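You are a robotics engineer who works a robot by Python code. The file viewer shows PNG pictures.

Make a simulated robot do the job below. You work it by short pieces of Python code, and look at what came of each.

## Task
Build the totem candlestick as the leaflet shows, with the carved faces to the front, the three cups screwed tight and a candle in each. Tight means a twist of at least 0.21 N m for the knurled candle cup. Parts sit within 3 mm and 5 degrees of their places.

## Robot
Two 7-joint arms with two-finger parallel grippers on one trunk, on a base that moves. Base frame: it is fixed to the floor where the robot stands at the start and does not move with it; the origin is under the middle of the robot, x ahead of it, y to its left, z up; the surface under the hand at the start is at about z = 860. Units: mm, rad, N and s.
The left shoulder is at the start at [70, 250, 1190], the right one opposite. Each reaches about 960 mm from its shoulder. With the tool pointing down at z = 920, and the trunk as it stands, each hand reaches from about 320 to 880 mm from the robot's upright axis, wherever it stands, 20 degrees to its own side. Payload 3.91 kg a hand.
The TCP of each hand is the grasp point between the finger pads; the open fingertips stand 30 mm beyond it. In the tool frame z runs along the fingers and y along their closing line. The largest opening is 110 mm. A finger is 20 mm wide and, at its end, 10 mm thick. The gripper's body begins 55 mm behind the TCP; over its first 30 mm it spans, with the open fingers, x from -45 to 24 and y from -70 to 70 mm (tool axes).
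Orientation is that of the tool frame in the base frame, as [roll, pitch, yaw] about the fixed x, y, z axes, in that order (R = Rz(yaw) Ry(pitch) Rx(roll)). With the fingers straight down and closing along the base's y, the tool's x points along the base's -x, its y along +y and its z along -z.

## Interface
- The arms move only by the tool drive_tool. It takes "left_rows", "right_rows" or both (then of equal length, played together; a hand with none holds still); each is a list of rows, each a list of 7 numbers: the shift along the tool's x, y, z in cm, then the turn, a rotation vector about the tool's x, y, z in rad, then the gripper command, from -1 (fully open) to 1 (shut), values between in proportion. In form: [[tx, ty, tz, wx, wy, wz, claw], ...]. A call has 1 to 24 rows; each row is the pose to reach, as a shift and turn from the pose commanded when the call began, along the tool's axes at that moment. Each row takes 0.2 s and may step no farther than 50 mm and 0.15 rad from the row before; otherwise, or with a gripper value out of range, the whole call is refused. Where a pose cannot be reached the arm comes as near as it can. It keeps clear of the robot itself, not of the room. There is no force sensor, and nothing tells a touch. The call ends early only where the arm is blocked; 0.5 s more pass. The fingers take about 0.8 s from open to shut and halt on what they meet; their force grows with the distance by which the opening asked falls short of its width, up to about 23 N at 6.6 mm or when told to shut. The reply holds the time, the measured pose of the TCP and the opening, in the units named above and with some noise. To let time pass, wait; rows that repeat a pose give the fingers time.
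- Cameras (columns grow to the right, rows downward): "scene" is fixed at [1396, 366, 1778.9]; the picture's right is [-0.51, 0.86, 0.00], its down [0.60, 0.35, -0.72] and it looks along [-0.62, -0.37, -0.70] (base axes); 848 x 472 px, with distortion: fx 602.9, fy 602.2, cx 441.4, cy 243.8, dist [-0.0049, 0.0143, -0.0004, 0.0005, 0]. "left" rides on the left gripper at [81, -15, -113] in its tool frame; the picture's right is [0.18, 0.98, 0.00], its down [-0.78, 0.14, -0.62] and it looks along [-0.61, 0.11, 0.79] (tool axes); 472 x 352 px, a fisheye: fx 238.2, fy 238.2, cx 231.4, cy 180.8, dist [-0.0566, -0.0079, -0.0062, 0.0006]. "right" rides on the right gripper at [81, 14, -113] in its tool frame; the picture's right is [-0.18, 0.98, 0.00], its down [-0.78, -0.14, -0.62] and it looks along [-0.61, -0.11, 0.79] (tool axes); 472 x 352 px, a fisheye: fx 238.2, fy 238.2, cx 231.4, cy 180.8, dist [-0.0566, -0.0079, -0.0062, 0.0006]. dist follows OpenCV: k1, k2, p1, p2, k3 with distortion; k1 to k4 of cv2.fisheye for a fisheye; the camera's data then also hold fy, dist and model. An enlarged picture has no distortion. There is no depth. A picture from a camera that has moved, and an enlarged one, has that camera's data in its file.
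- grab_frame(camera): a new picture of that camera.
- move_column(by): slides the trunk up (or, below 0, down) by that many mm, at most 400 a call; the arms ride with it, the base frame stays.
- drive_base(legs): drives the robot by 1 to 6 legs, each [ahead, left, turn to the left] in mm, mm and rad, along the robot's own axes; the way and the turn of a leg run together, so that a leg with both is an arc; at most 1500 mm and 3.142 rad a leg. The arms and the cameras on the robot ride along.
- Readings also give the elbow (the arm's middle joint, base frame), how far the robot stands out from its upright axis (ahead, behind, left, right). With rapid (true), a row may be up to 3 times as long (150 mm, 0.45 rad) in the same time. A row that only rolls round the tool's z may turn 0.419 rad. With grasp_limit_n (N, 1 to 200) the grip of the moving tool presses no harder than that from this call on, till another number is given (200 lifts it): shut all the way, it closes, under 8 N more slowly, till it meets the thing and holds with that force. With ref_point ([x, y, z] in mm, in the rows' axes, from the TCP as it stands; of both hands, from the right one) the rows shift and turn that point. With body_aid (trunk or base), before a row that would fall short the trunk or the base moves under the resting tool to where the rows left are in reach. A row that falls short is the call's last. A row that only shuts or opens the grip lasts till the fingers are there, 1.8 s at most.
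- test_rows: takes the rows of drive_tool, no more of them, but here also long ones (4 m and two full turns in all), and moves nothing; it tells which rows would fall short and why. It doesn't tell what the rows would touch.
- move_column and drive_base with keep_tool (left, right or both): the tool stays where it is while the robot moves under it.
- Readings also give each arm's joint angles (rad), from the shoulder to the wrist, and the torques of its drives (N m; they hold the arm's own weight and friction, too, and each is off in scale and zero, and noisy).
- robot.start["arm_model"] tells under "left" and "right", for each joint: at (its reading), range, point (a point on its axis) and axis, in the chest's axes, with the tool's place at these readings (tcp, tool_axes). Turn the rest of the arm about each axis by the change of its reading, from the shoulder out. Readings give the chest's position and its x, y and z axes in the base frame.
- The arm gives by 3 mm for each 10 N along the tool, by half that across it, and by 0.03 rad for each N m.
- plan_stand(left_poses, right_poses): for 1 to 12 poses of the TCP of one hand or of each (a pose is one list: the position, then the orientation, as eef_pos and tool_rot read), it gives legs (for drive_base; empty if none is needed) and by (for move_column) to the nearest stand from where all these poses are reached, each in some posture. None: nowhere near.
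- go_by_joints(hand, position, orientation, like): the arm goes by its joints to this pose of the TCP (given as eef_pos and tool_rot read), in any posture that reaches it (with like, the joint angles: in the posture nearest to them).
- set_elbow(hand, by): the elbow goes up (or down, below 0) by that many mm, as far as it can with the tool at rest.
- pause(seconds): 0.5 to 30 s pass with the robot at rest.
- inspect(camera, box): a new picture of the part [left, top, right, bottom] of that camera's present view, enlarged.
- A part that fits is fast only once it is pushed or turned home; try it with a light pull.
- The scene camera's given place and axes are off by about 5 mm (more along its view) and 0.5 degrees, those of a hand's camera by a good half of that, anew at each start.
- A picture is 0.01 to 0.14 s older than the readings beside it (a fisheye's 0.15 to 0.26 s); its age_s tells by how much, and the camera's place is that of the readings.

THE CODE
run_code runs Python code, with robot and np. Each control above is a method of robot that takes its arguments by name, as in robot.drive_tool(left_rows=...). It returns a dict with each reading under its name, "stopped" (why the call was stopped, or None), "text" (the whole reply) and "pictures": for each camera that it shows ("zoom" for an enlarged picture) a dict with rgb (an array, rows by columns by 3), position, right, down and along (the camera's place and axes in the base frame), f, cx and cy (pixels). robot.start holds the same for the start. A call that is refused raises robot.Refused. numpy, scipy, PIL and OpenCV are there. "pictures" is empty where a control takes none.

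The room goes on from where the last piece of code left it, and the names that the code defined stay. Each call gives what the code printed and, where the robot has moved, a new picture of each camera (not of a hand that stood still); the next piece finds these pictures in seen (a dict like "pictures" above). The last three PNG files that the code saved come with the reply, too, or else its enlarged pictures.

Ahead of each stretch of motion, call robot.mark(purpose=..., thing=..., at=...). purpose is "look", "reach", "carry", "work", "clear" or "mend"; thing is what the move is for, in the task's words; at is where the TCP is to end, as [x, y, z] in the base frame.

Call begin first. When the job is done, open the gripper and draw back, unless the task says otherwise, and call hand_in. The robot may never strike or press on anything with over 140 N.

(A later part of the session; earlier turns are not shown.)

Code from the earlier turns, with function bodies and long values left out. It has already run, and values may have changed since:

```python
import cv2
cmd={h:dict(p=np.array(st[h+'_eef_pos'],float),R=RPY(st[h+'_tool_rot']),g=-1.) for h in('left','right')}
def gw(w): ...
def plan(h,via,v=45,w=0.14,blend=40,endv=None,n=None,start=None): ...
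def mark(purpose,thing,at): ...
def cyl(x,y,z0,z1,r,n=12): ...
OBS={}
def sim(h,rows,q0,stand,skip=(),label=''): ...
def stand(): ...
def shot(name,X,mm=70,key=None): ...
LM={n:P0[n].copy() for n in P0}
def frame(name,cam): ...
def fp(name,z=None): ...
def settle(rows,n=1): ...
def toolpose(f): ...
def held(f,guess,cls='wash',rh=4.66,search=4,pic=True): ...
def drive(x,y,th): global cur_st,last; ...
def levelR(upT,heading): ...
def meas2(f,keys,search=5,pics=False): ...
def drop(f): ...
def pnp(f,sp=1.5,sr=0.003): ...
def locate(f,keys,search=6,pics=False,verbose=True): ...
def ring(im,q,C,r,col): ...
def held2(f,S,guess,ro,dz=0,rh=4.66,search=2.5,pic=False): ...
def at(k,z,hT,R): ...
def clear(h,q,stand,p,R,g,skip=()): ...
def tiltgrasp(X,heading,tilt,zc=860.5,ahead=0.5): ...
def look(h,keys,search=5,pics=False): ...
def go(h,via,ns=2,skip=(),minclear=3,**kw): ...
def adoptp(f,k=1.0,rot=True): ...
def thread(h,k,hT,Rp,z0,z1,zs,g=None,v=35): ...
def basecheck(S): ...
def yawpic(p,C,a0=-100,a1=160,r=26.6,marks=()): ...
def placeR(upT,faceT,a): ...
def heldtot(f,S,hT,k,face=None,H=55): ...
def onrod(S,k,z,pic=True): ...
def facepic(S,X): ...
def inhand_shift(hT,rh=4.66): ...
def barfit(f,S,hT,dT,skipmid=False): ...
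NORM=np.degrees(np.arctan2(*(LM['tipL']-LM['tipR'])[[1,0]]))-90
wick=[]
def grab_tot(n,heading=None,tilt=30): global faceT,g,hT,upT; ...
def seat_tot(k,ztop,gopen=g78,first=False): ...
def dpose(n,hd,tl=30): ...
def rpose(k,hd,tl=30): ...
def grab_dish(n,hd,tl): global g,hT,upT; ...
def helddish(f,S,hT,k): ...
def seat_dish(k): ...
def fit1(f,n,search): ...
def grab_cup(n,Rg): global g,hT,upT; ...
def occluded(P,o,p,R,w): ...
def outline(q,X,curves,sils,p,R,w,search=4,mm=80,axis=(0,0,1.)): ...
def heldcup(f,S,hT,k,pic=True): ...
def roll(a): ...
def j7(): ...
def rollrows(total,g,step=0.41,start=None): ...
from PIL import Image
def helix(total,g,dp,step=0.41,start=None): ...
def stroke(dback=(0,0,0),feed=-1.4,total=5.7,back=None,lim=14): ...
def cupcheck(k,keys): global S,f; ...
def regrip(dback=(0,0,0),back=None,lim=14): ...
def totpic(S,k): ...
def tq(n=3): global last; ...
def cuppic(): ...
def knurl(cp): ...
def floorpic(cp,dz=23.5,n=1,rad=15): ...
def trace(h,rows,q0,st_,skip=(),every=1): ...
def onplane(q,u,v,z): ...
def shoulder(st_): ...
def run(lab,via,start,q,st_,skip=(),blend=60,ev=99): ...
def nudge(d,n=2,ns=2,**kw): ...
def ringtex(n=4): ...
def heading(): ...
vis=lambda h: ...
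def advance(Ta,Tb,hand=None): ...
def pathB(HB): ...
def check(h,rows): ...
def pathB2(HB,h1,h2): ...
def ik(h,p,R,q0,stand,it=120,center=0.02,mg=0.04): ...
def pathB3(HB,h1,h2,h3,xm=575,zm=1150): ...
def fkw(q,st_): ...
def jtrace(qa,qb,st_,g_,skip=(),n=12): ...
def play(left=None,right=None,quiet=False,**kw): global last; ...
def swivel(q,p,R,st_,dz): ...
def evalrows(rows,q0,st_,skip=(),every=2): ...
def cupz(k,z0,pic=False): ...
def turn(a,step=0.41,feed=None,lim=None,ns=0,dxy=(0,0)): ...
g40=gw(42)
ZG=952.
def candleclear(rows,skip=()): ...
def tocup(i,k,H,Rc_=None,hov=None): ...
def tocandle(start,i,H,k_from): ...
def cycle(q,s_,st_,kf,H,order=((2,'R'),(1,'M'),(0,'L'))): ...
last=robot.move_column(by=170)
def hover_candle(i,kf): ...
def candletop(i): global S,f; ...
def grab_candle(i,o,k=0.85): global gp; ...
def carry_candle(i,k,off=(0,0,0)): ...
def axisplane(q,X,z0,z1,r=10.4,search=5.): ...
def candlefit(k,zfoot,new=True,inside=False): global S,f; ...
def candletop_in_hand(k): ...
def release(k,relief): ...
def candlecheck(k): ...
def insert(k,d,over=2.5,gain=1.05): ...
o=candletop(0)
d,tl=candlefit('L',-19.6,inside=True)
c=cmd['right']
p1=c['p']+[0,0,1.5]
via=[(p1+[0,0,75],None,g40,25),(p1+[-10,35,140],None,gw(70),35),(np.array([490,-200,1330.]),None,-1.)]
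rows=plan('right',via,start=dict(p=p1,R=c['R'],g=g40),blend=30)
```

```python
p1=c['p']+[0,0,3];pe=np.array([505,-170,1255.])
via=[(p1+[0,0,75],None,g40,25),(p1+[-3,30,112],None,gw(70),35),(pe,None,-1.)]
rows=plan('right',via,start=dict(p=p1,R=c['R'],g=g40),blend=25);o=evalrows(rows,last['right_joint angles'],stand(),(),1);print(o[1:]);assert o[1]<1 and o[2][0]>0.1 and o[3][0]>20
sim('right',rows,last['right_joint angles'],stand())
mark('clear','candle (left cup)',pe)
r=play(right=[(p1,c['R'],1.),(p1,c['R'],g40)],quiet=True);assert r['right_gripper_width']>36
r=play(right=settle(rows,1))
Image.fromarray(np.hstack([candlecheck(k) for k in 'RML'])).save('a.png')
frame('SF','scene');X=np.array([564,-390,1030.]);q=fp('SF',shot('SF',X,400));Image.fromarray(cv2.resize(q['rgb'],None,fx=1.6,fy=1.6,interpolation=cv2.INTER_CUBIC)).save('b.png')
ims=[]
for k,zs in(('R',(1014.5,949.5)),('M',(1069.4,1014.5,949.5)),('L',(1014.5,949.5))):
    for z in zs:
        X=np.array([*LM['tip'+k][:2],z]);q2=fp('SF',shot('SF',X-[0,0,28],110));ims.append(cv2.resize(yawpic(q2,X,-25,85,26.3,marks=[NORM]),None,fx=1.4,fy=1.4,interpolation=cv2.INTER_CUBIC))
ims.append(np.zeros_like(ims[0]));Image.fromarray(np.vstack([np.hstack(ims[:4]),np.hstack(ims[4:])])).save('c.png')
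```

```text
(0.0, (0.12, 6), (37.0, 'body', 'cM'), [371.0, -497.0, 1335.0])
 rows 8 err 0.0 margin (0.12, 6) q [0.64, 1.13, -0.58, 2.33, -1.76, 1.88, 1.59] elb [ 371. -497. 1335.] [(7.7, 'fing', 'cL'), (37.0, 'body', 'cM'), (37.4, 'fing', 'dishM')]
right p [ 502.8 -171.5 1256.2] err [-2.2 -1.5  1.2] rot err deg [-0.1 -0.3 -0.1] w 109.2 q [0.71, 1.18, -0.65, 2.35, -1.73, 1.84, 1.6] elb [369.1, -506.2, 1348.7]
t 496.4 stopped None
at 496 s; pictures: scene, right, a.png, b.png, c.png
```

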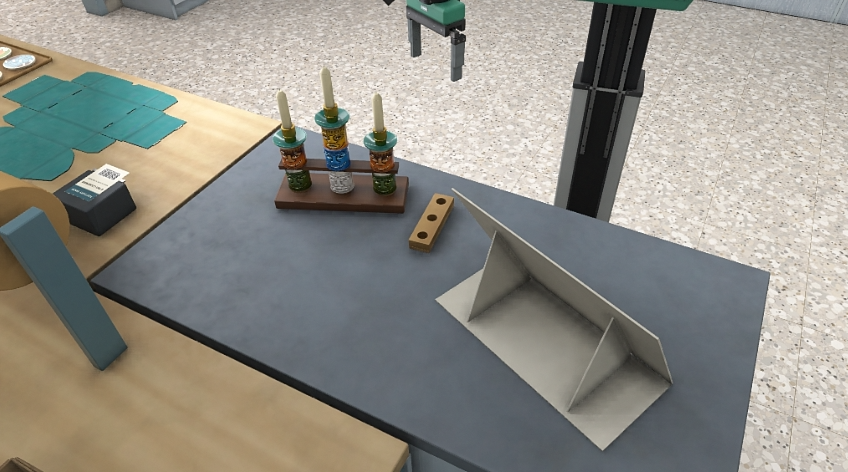

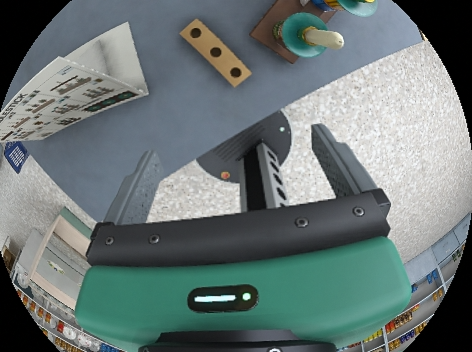

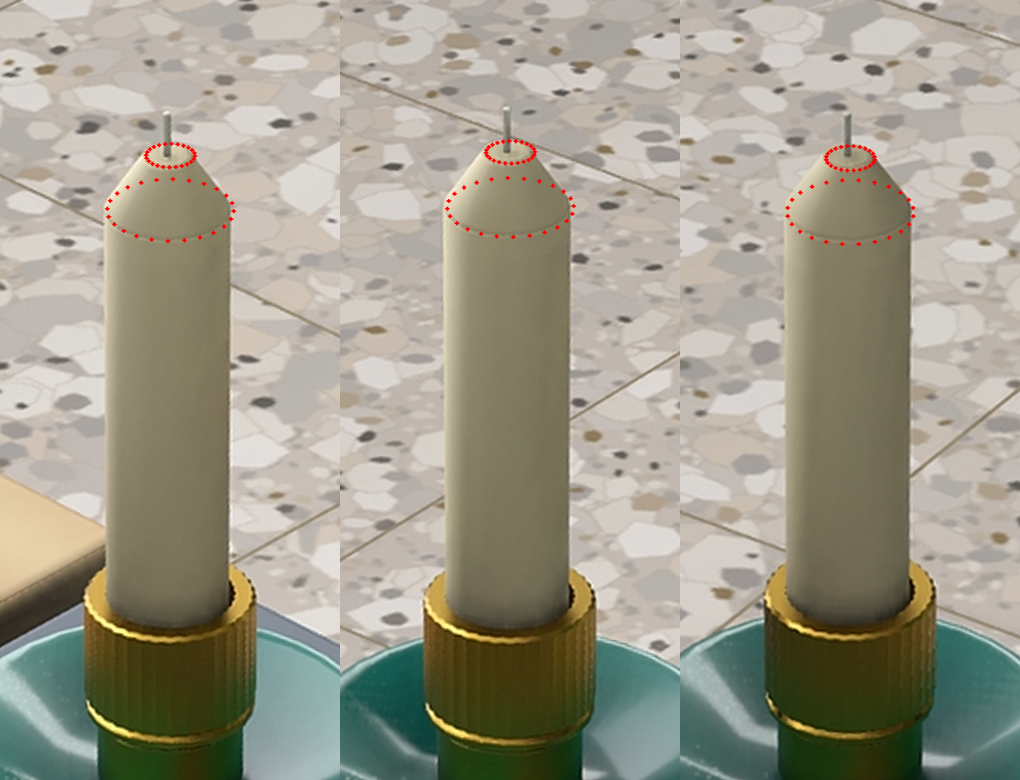

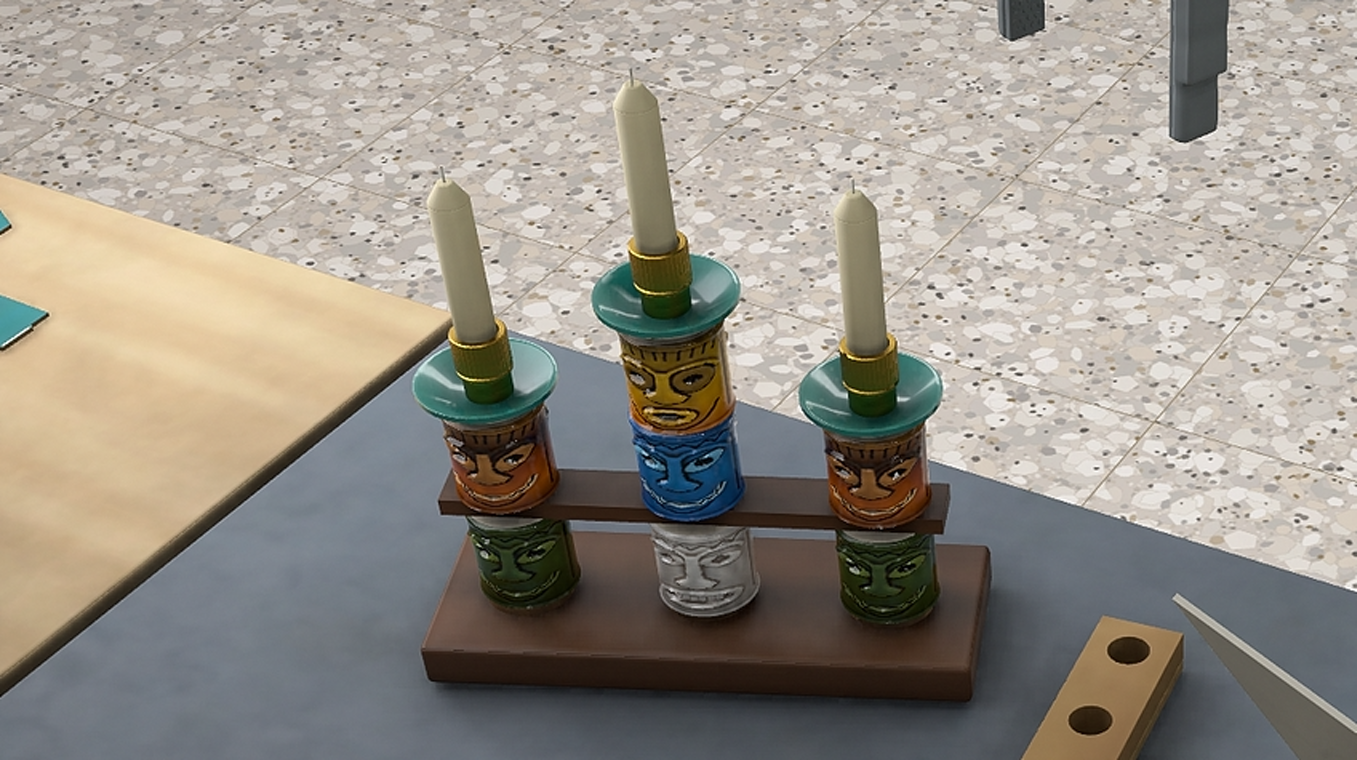

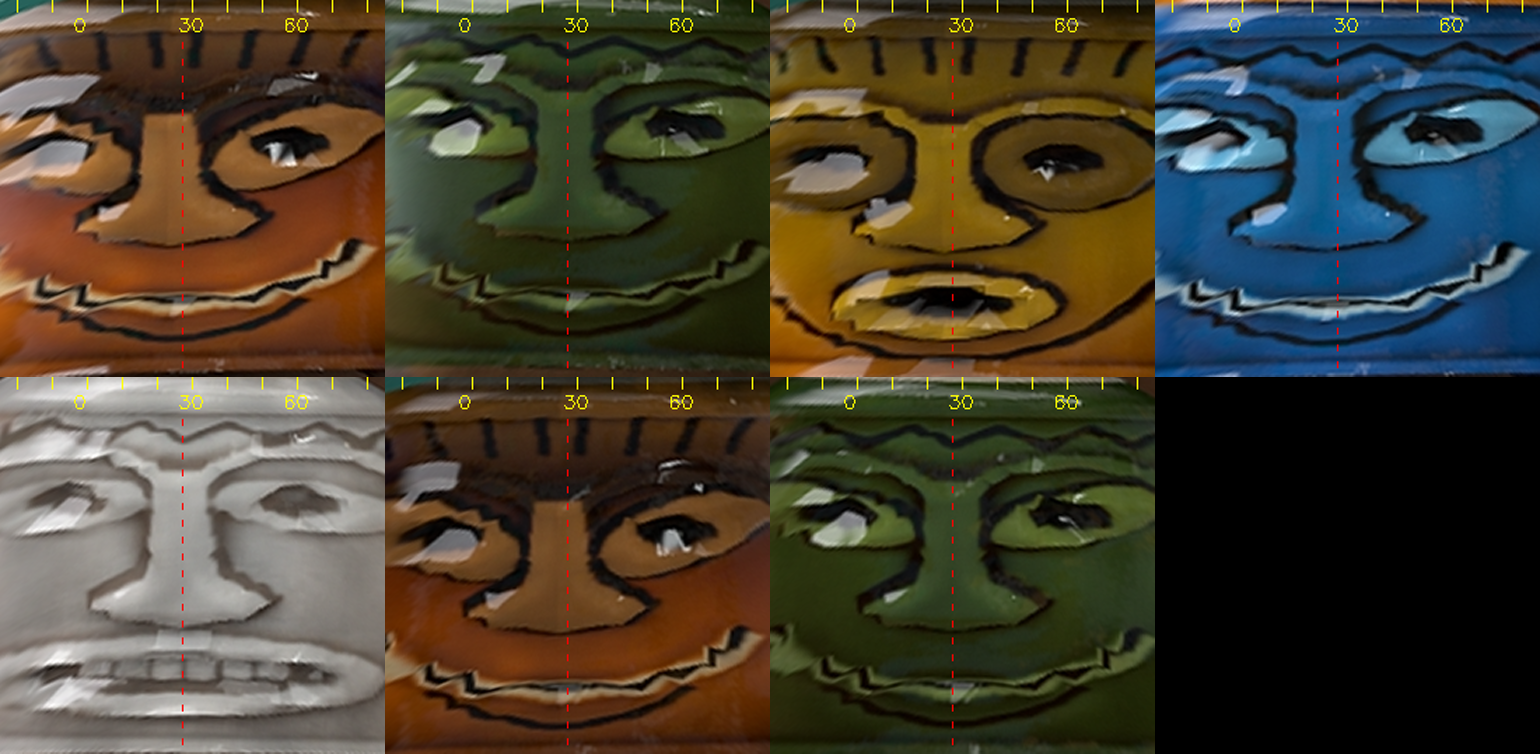

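```python
ims=[];ov=[]
for k,zs in(('R',(1014.5,949.5)),('M',(1069.4,1014.5,949.5)),('L',(1014.5,949.5))):
    for z in zs:
        X=np.array([*LM['cup'+k][:2],z]);q2=fp('SF',shot('SF',X-[0,0,28],110))
        # bottom flange of the totem: near arc and flanks
        best=None
        for rr in(27.0,27.5,28.0,28.5):
            C,s,im=outline(q2,X-[0,0,54.6],[(0,rr,-88,88)],[],np.array([0,0,3000.]),np.eye(3),20,search=2.5,mm=80)
            if best is None or s>best[1]: best=(C,s,im,rr)
        C,s,im,rr=best;v=q2['position']-X;e2=np.cross([0,0,1.],v);e2/=np.linalg.norm(e2);lat=(C-X)@e2
        Xc=X+lat*e2;u=yawpic(q2,Xc,-25,85,26.3,marks=[NORM]);print(k,z,'side offset %.2f r %.1f score %.2f'%(lat,rr,s))
        ims.append(cv2.resize(u,None,fx=1.4,fy=1.4,interpolation=cv2.INTER_CUBIC));ov.append(cv2.resize(im,(385,385),interpolation=cv2.INTER_AREA))
ims.append(np.zeros_like(ims[0]));ov.append(np.zeros_like(ov[0]))
Image.fromarray(np.vstack([np.hstack(ims[:4]),np.hstack(ims[4:])])).save('c.png');Image.fromarray(np.vstack([np.hstack(ov[:4]),np.hstack(ov[4:])])).save('b.png')
```

```text
R 1014.5 side offset -0.71 r 27.5 score 3.13
R 949.5 side offset 0.71 r 27.5 score 2.33
M 1069.4 side offset 0.38 r 27.5 score 3.46
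M 1014.5 side offset -0.62 r 27.5 score 3.35
M 949.5 side offset 0.42 r 27.5 score 3.46
L 1014.5 side offset -0.50 r 27.5 score 2.96
L 949.5 side offset 0.37 r 27.5 score 2.27
at 496 s; pictures: c.png, b.png
```

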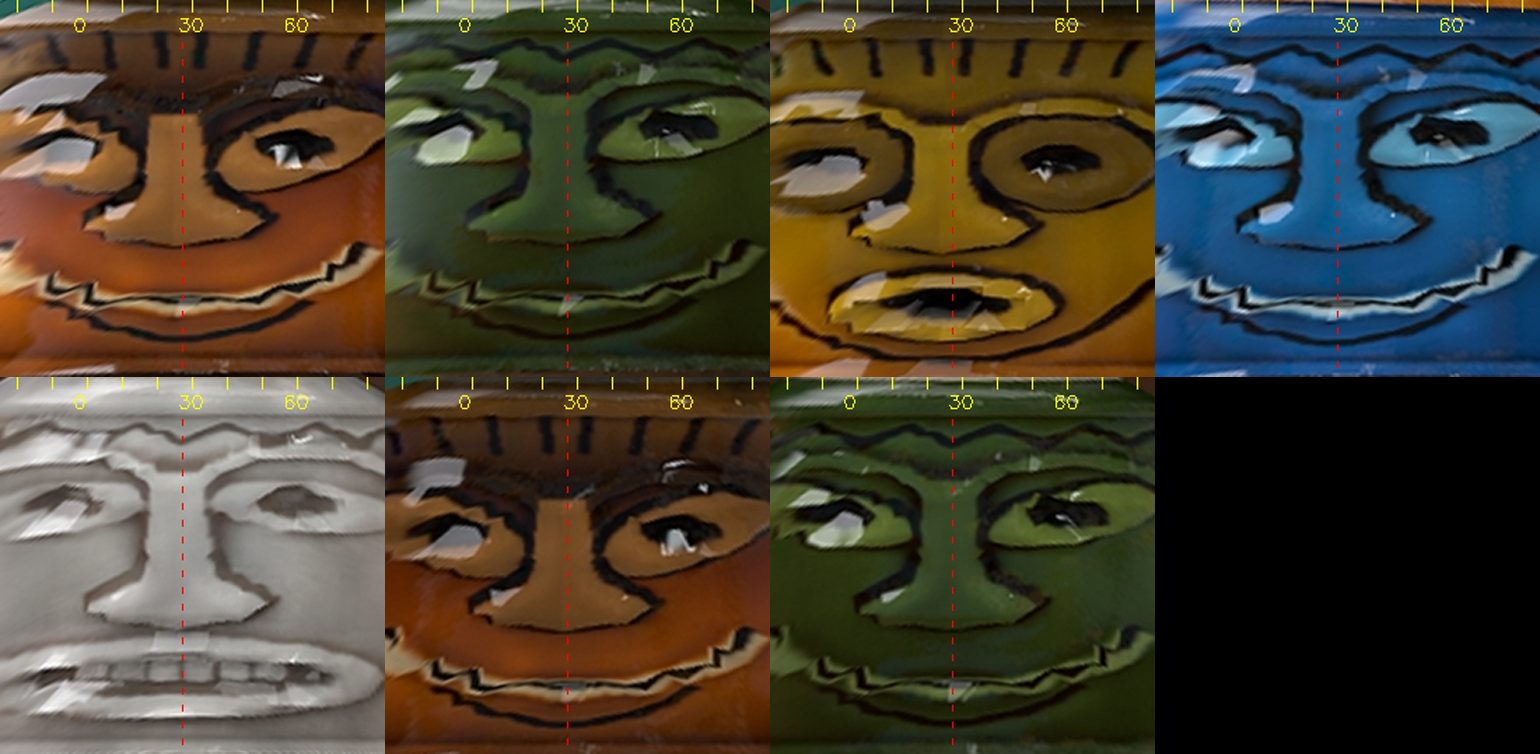

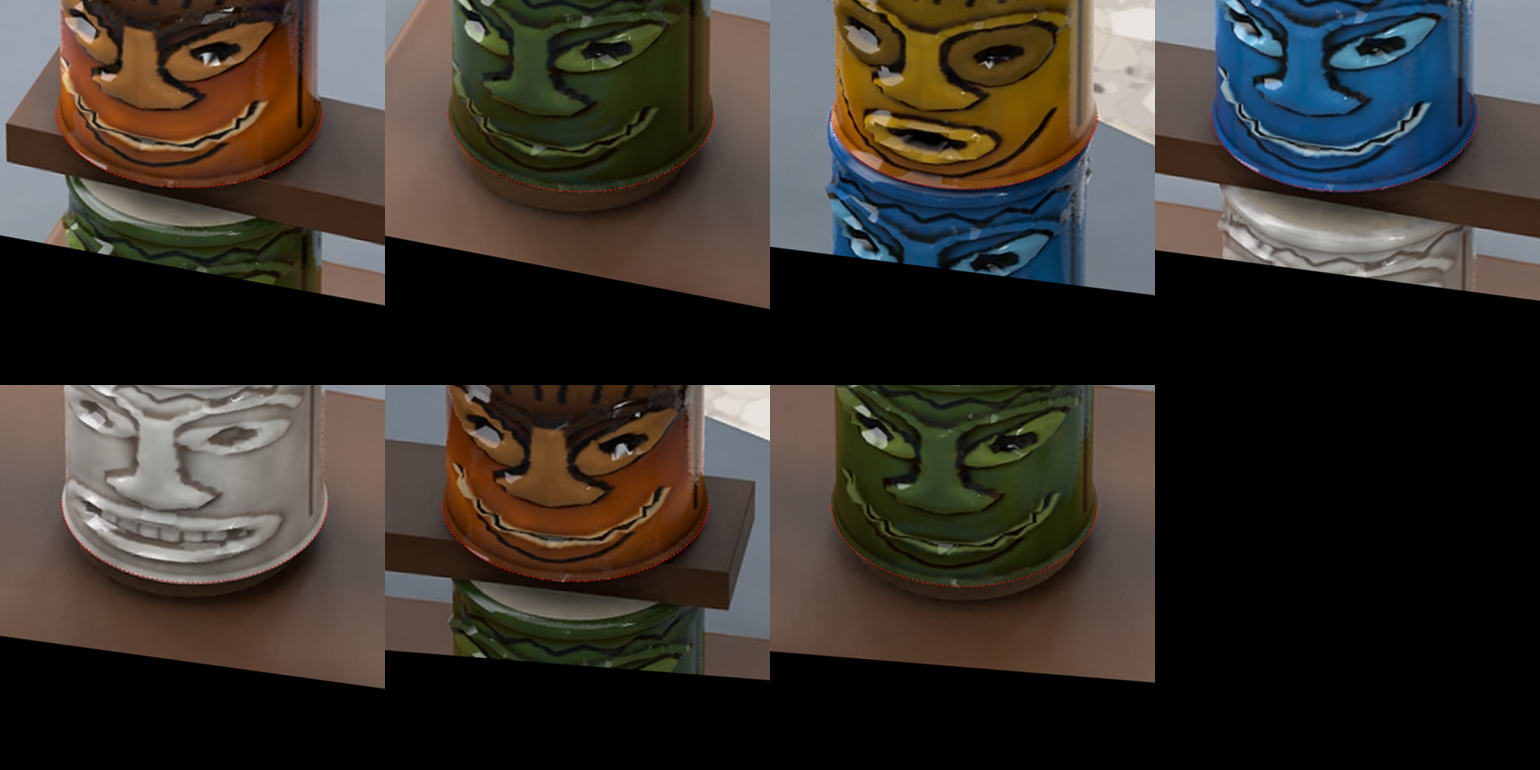

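Request:
hand_in()

```text
Handed in.
```

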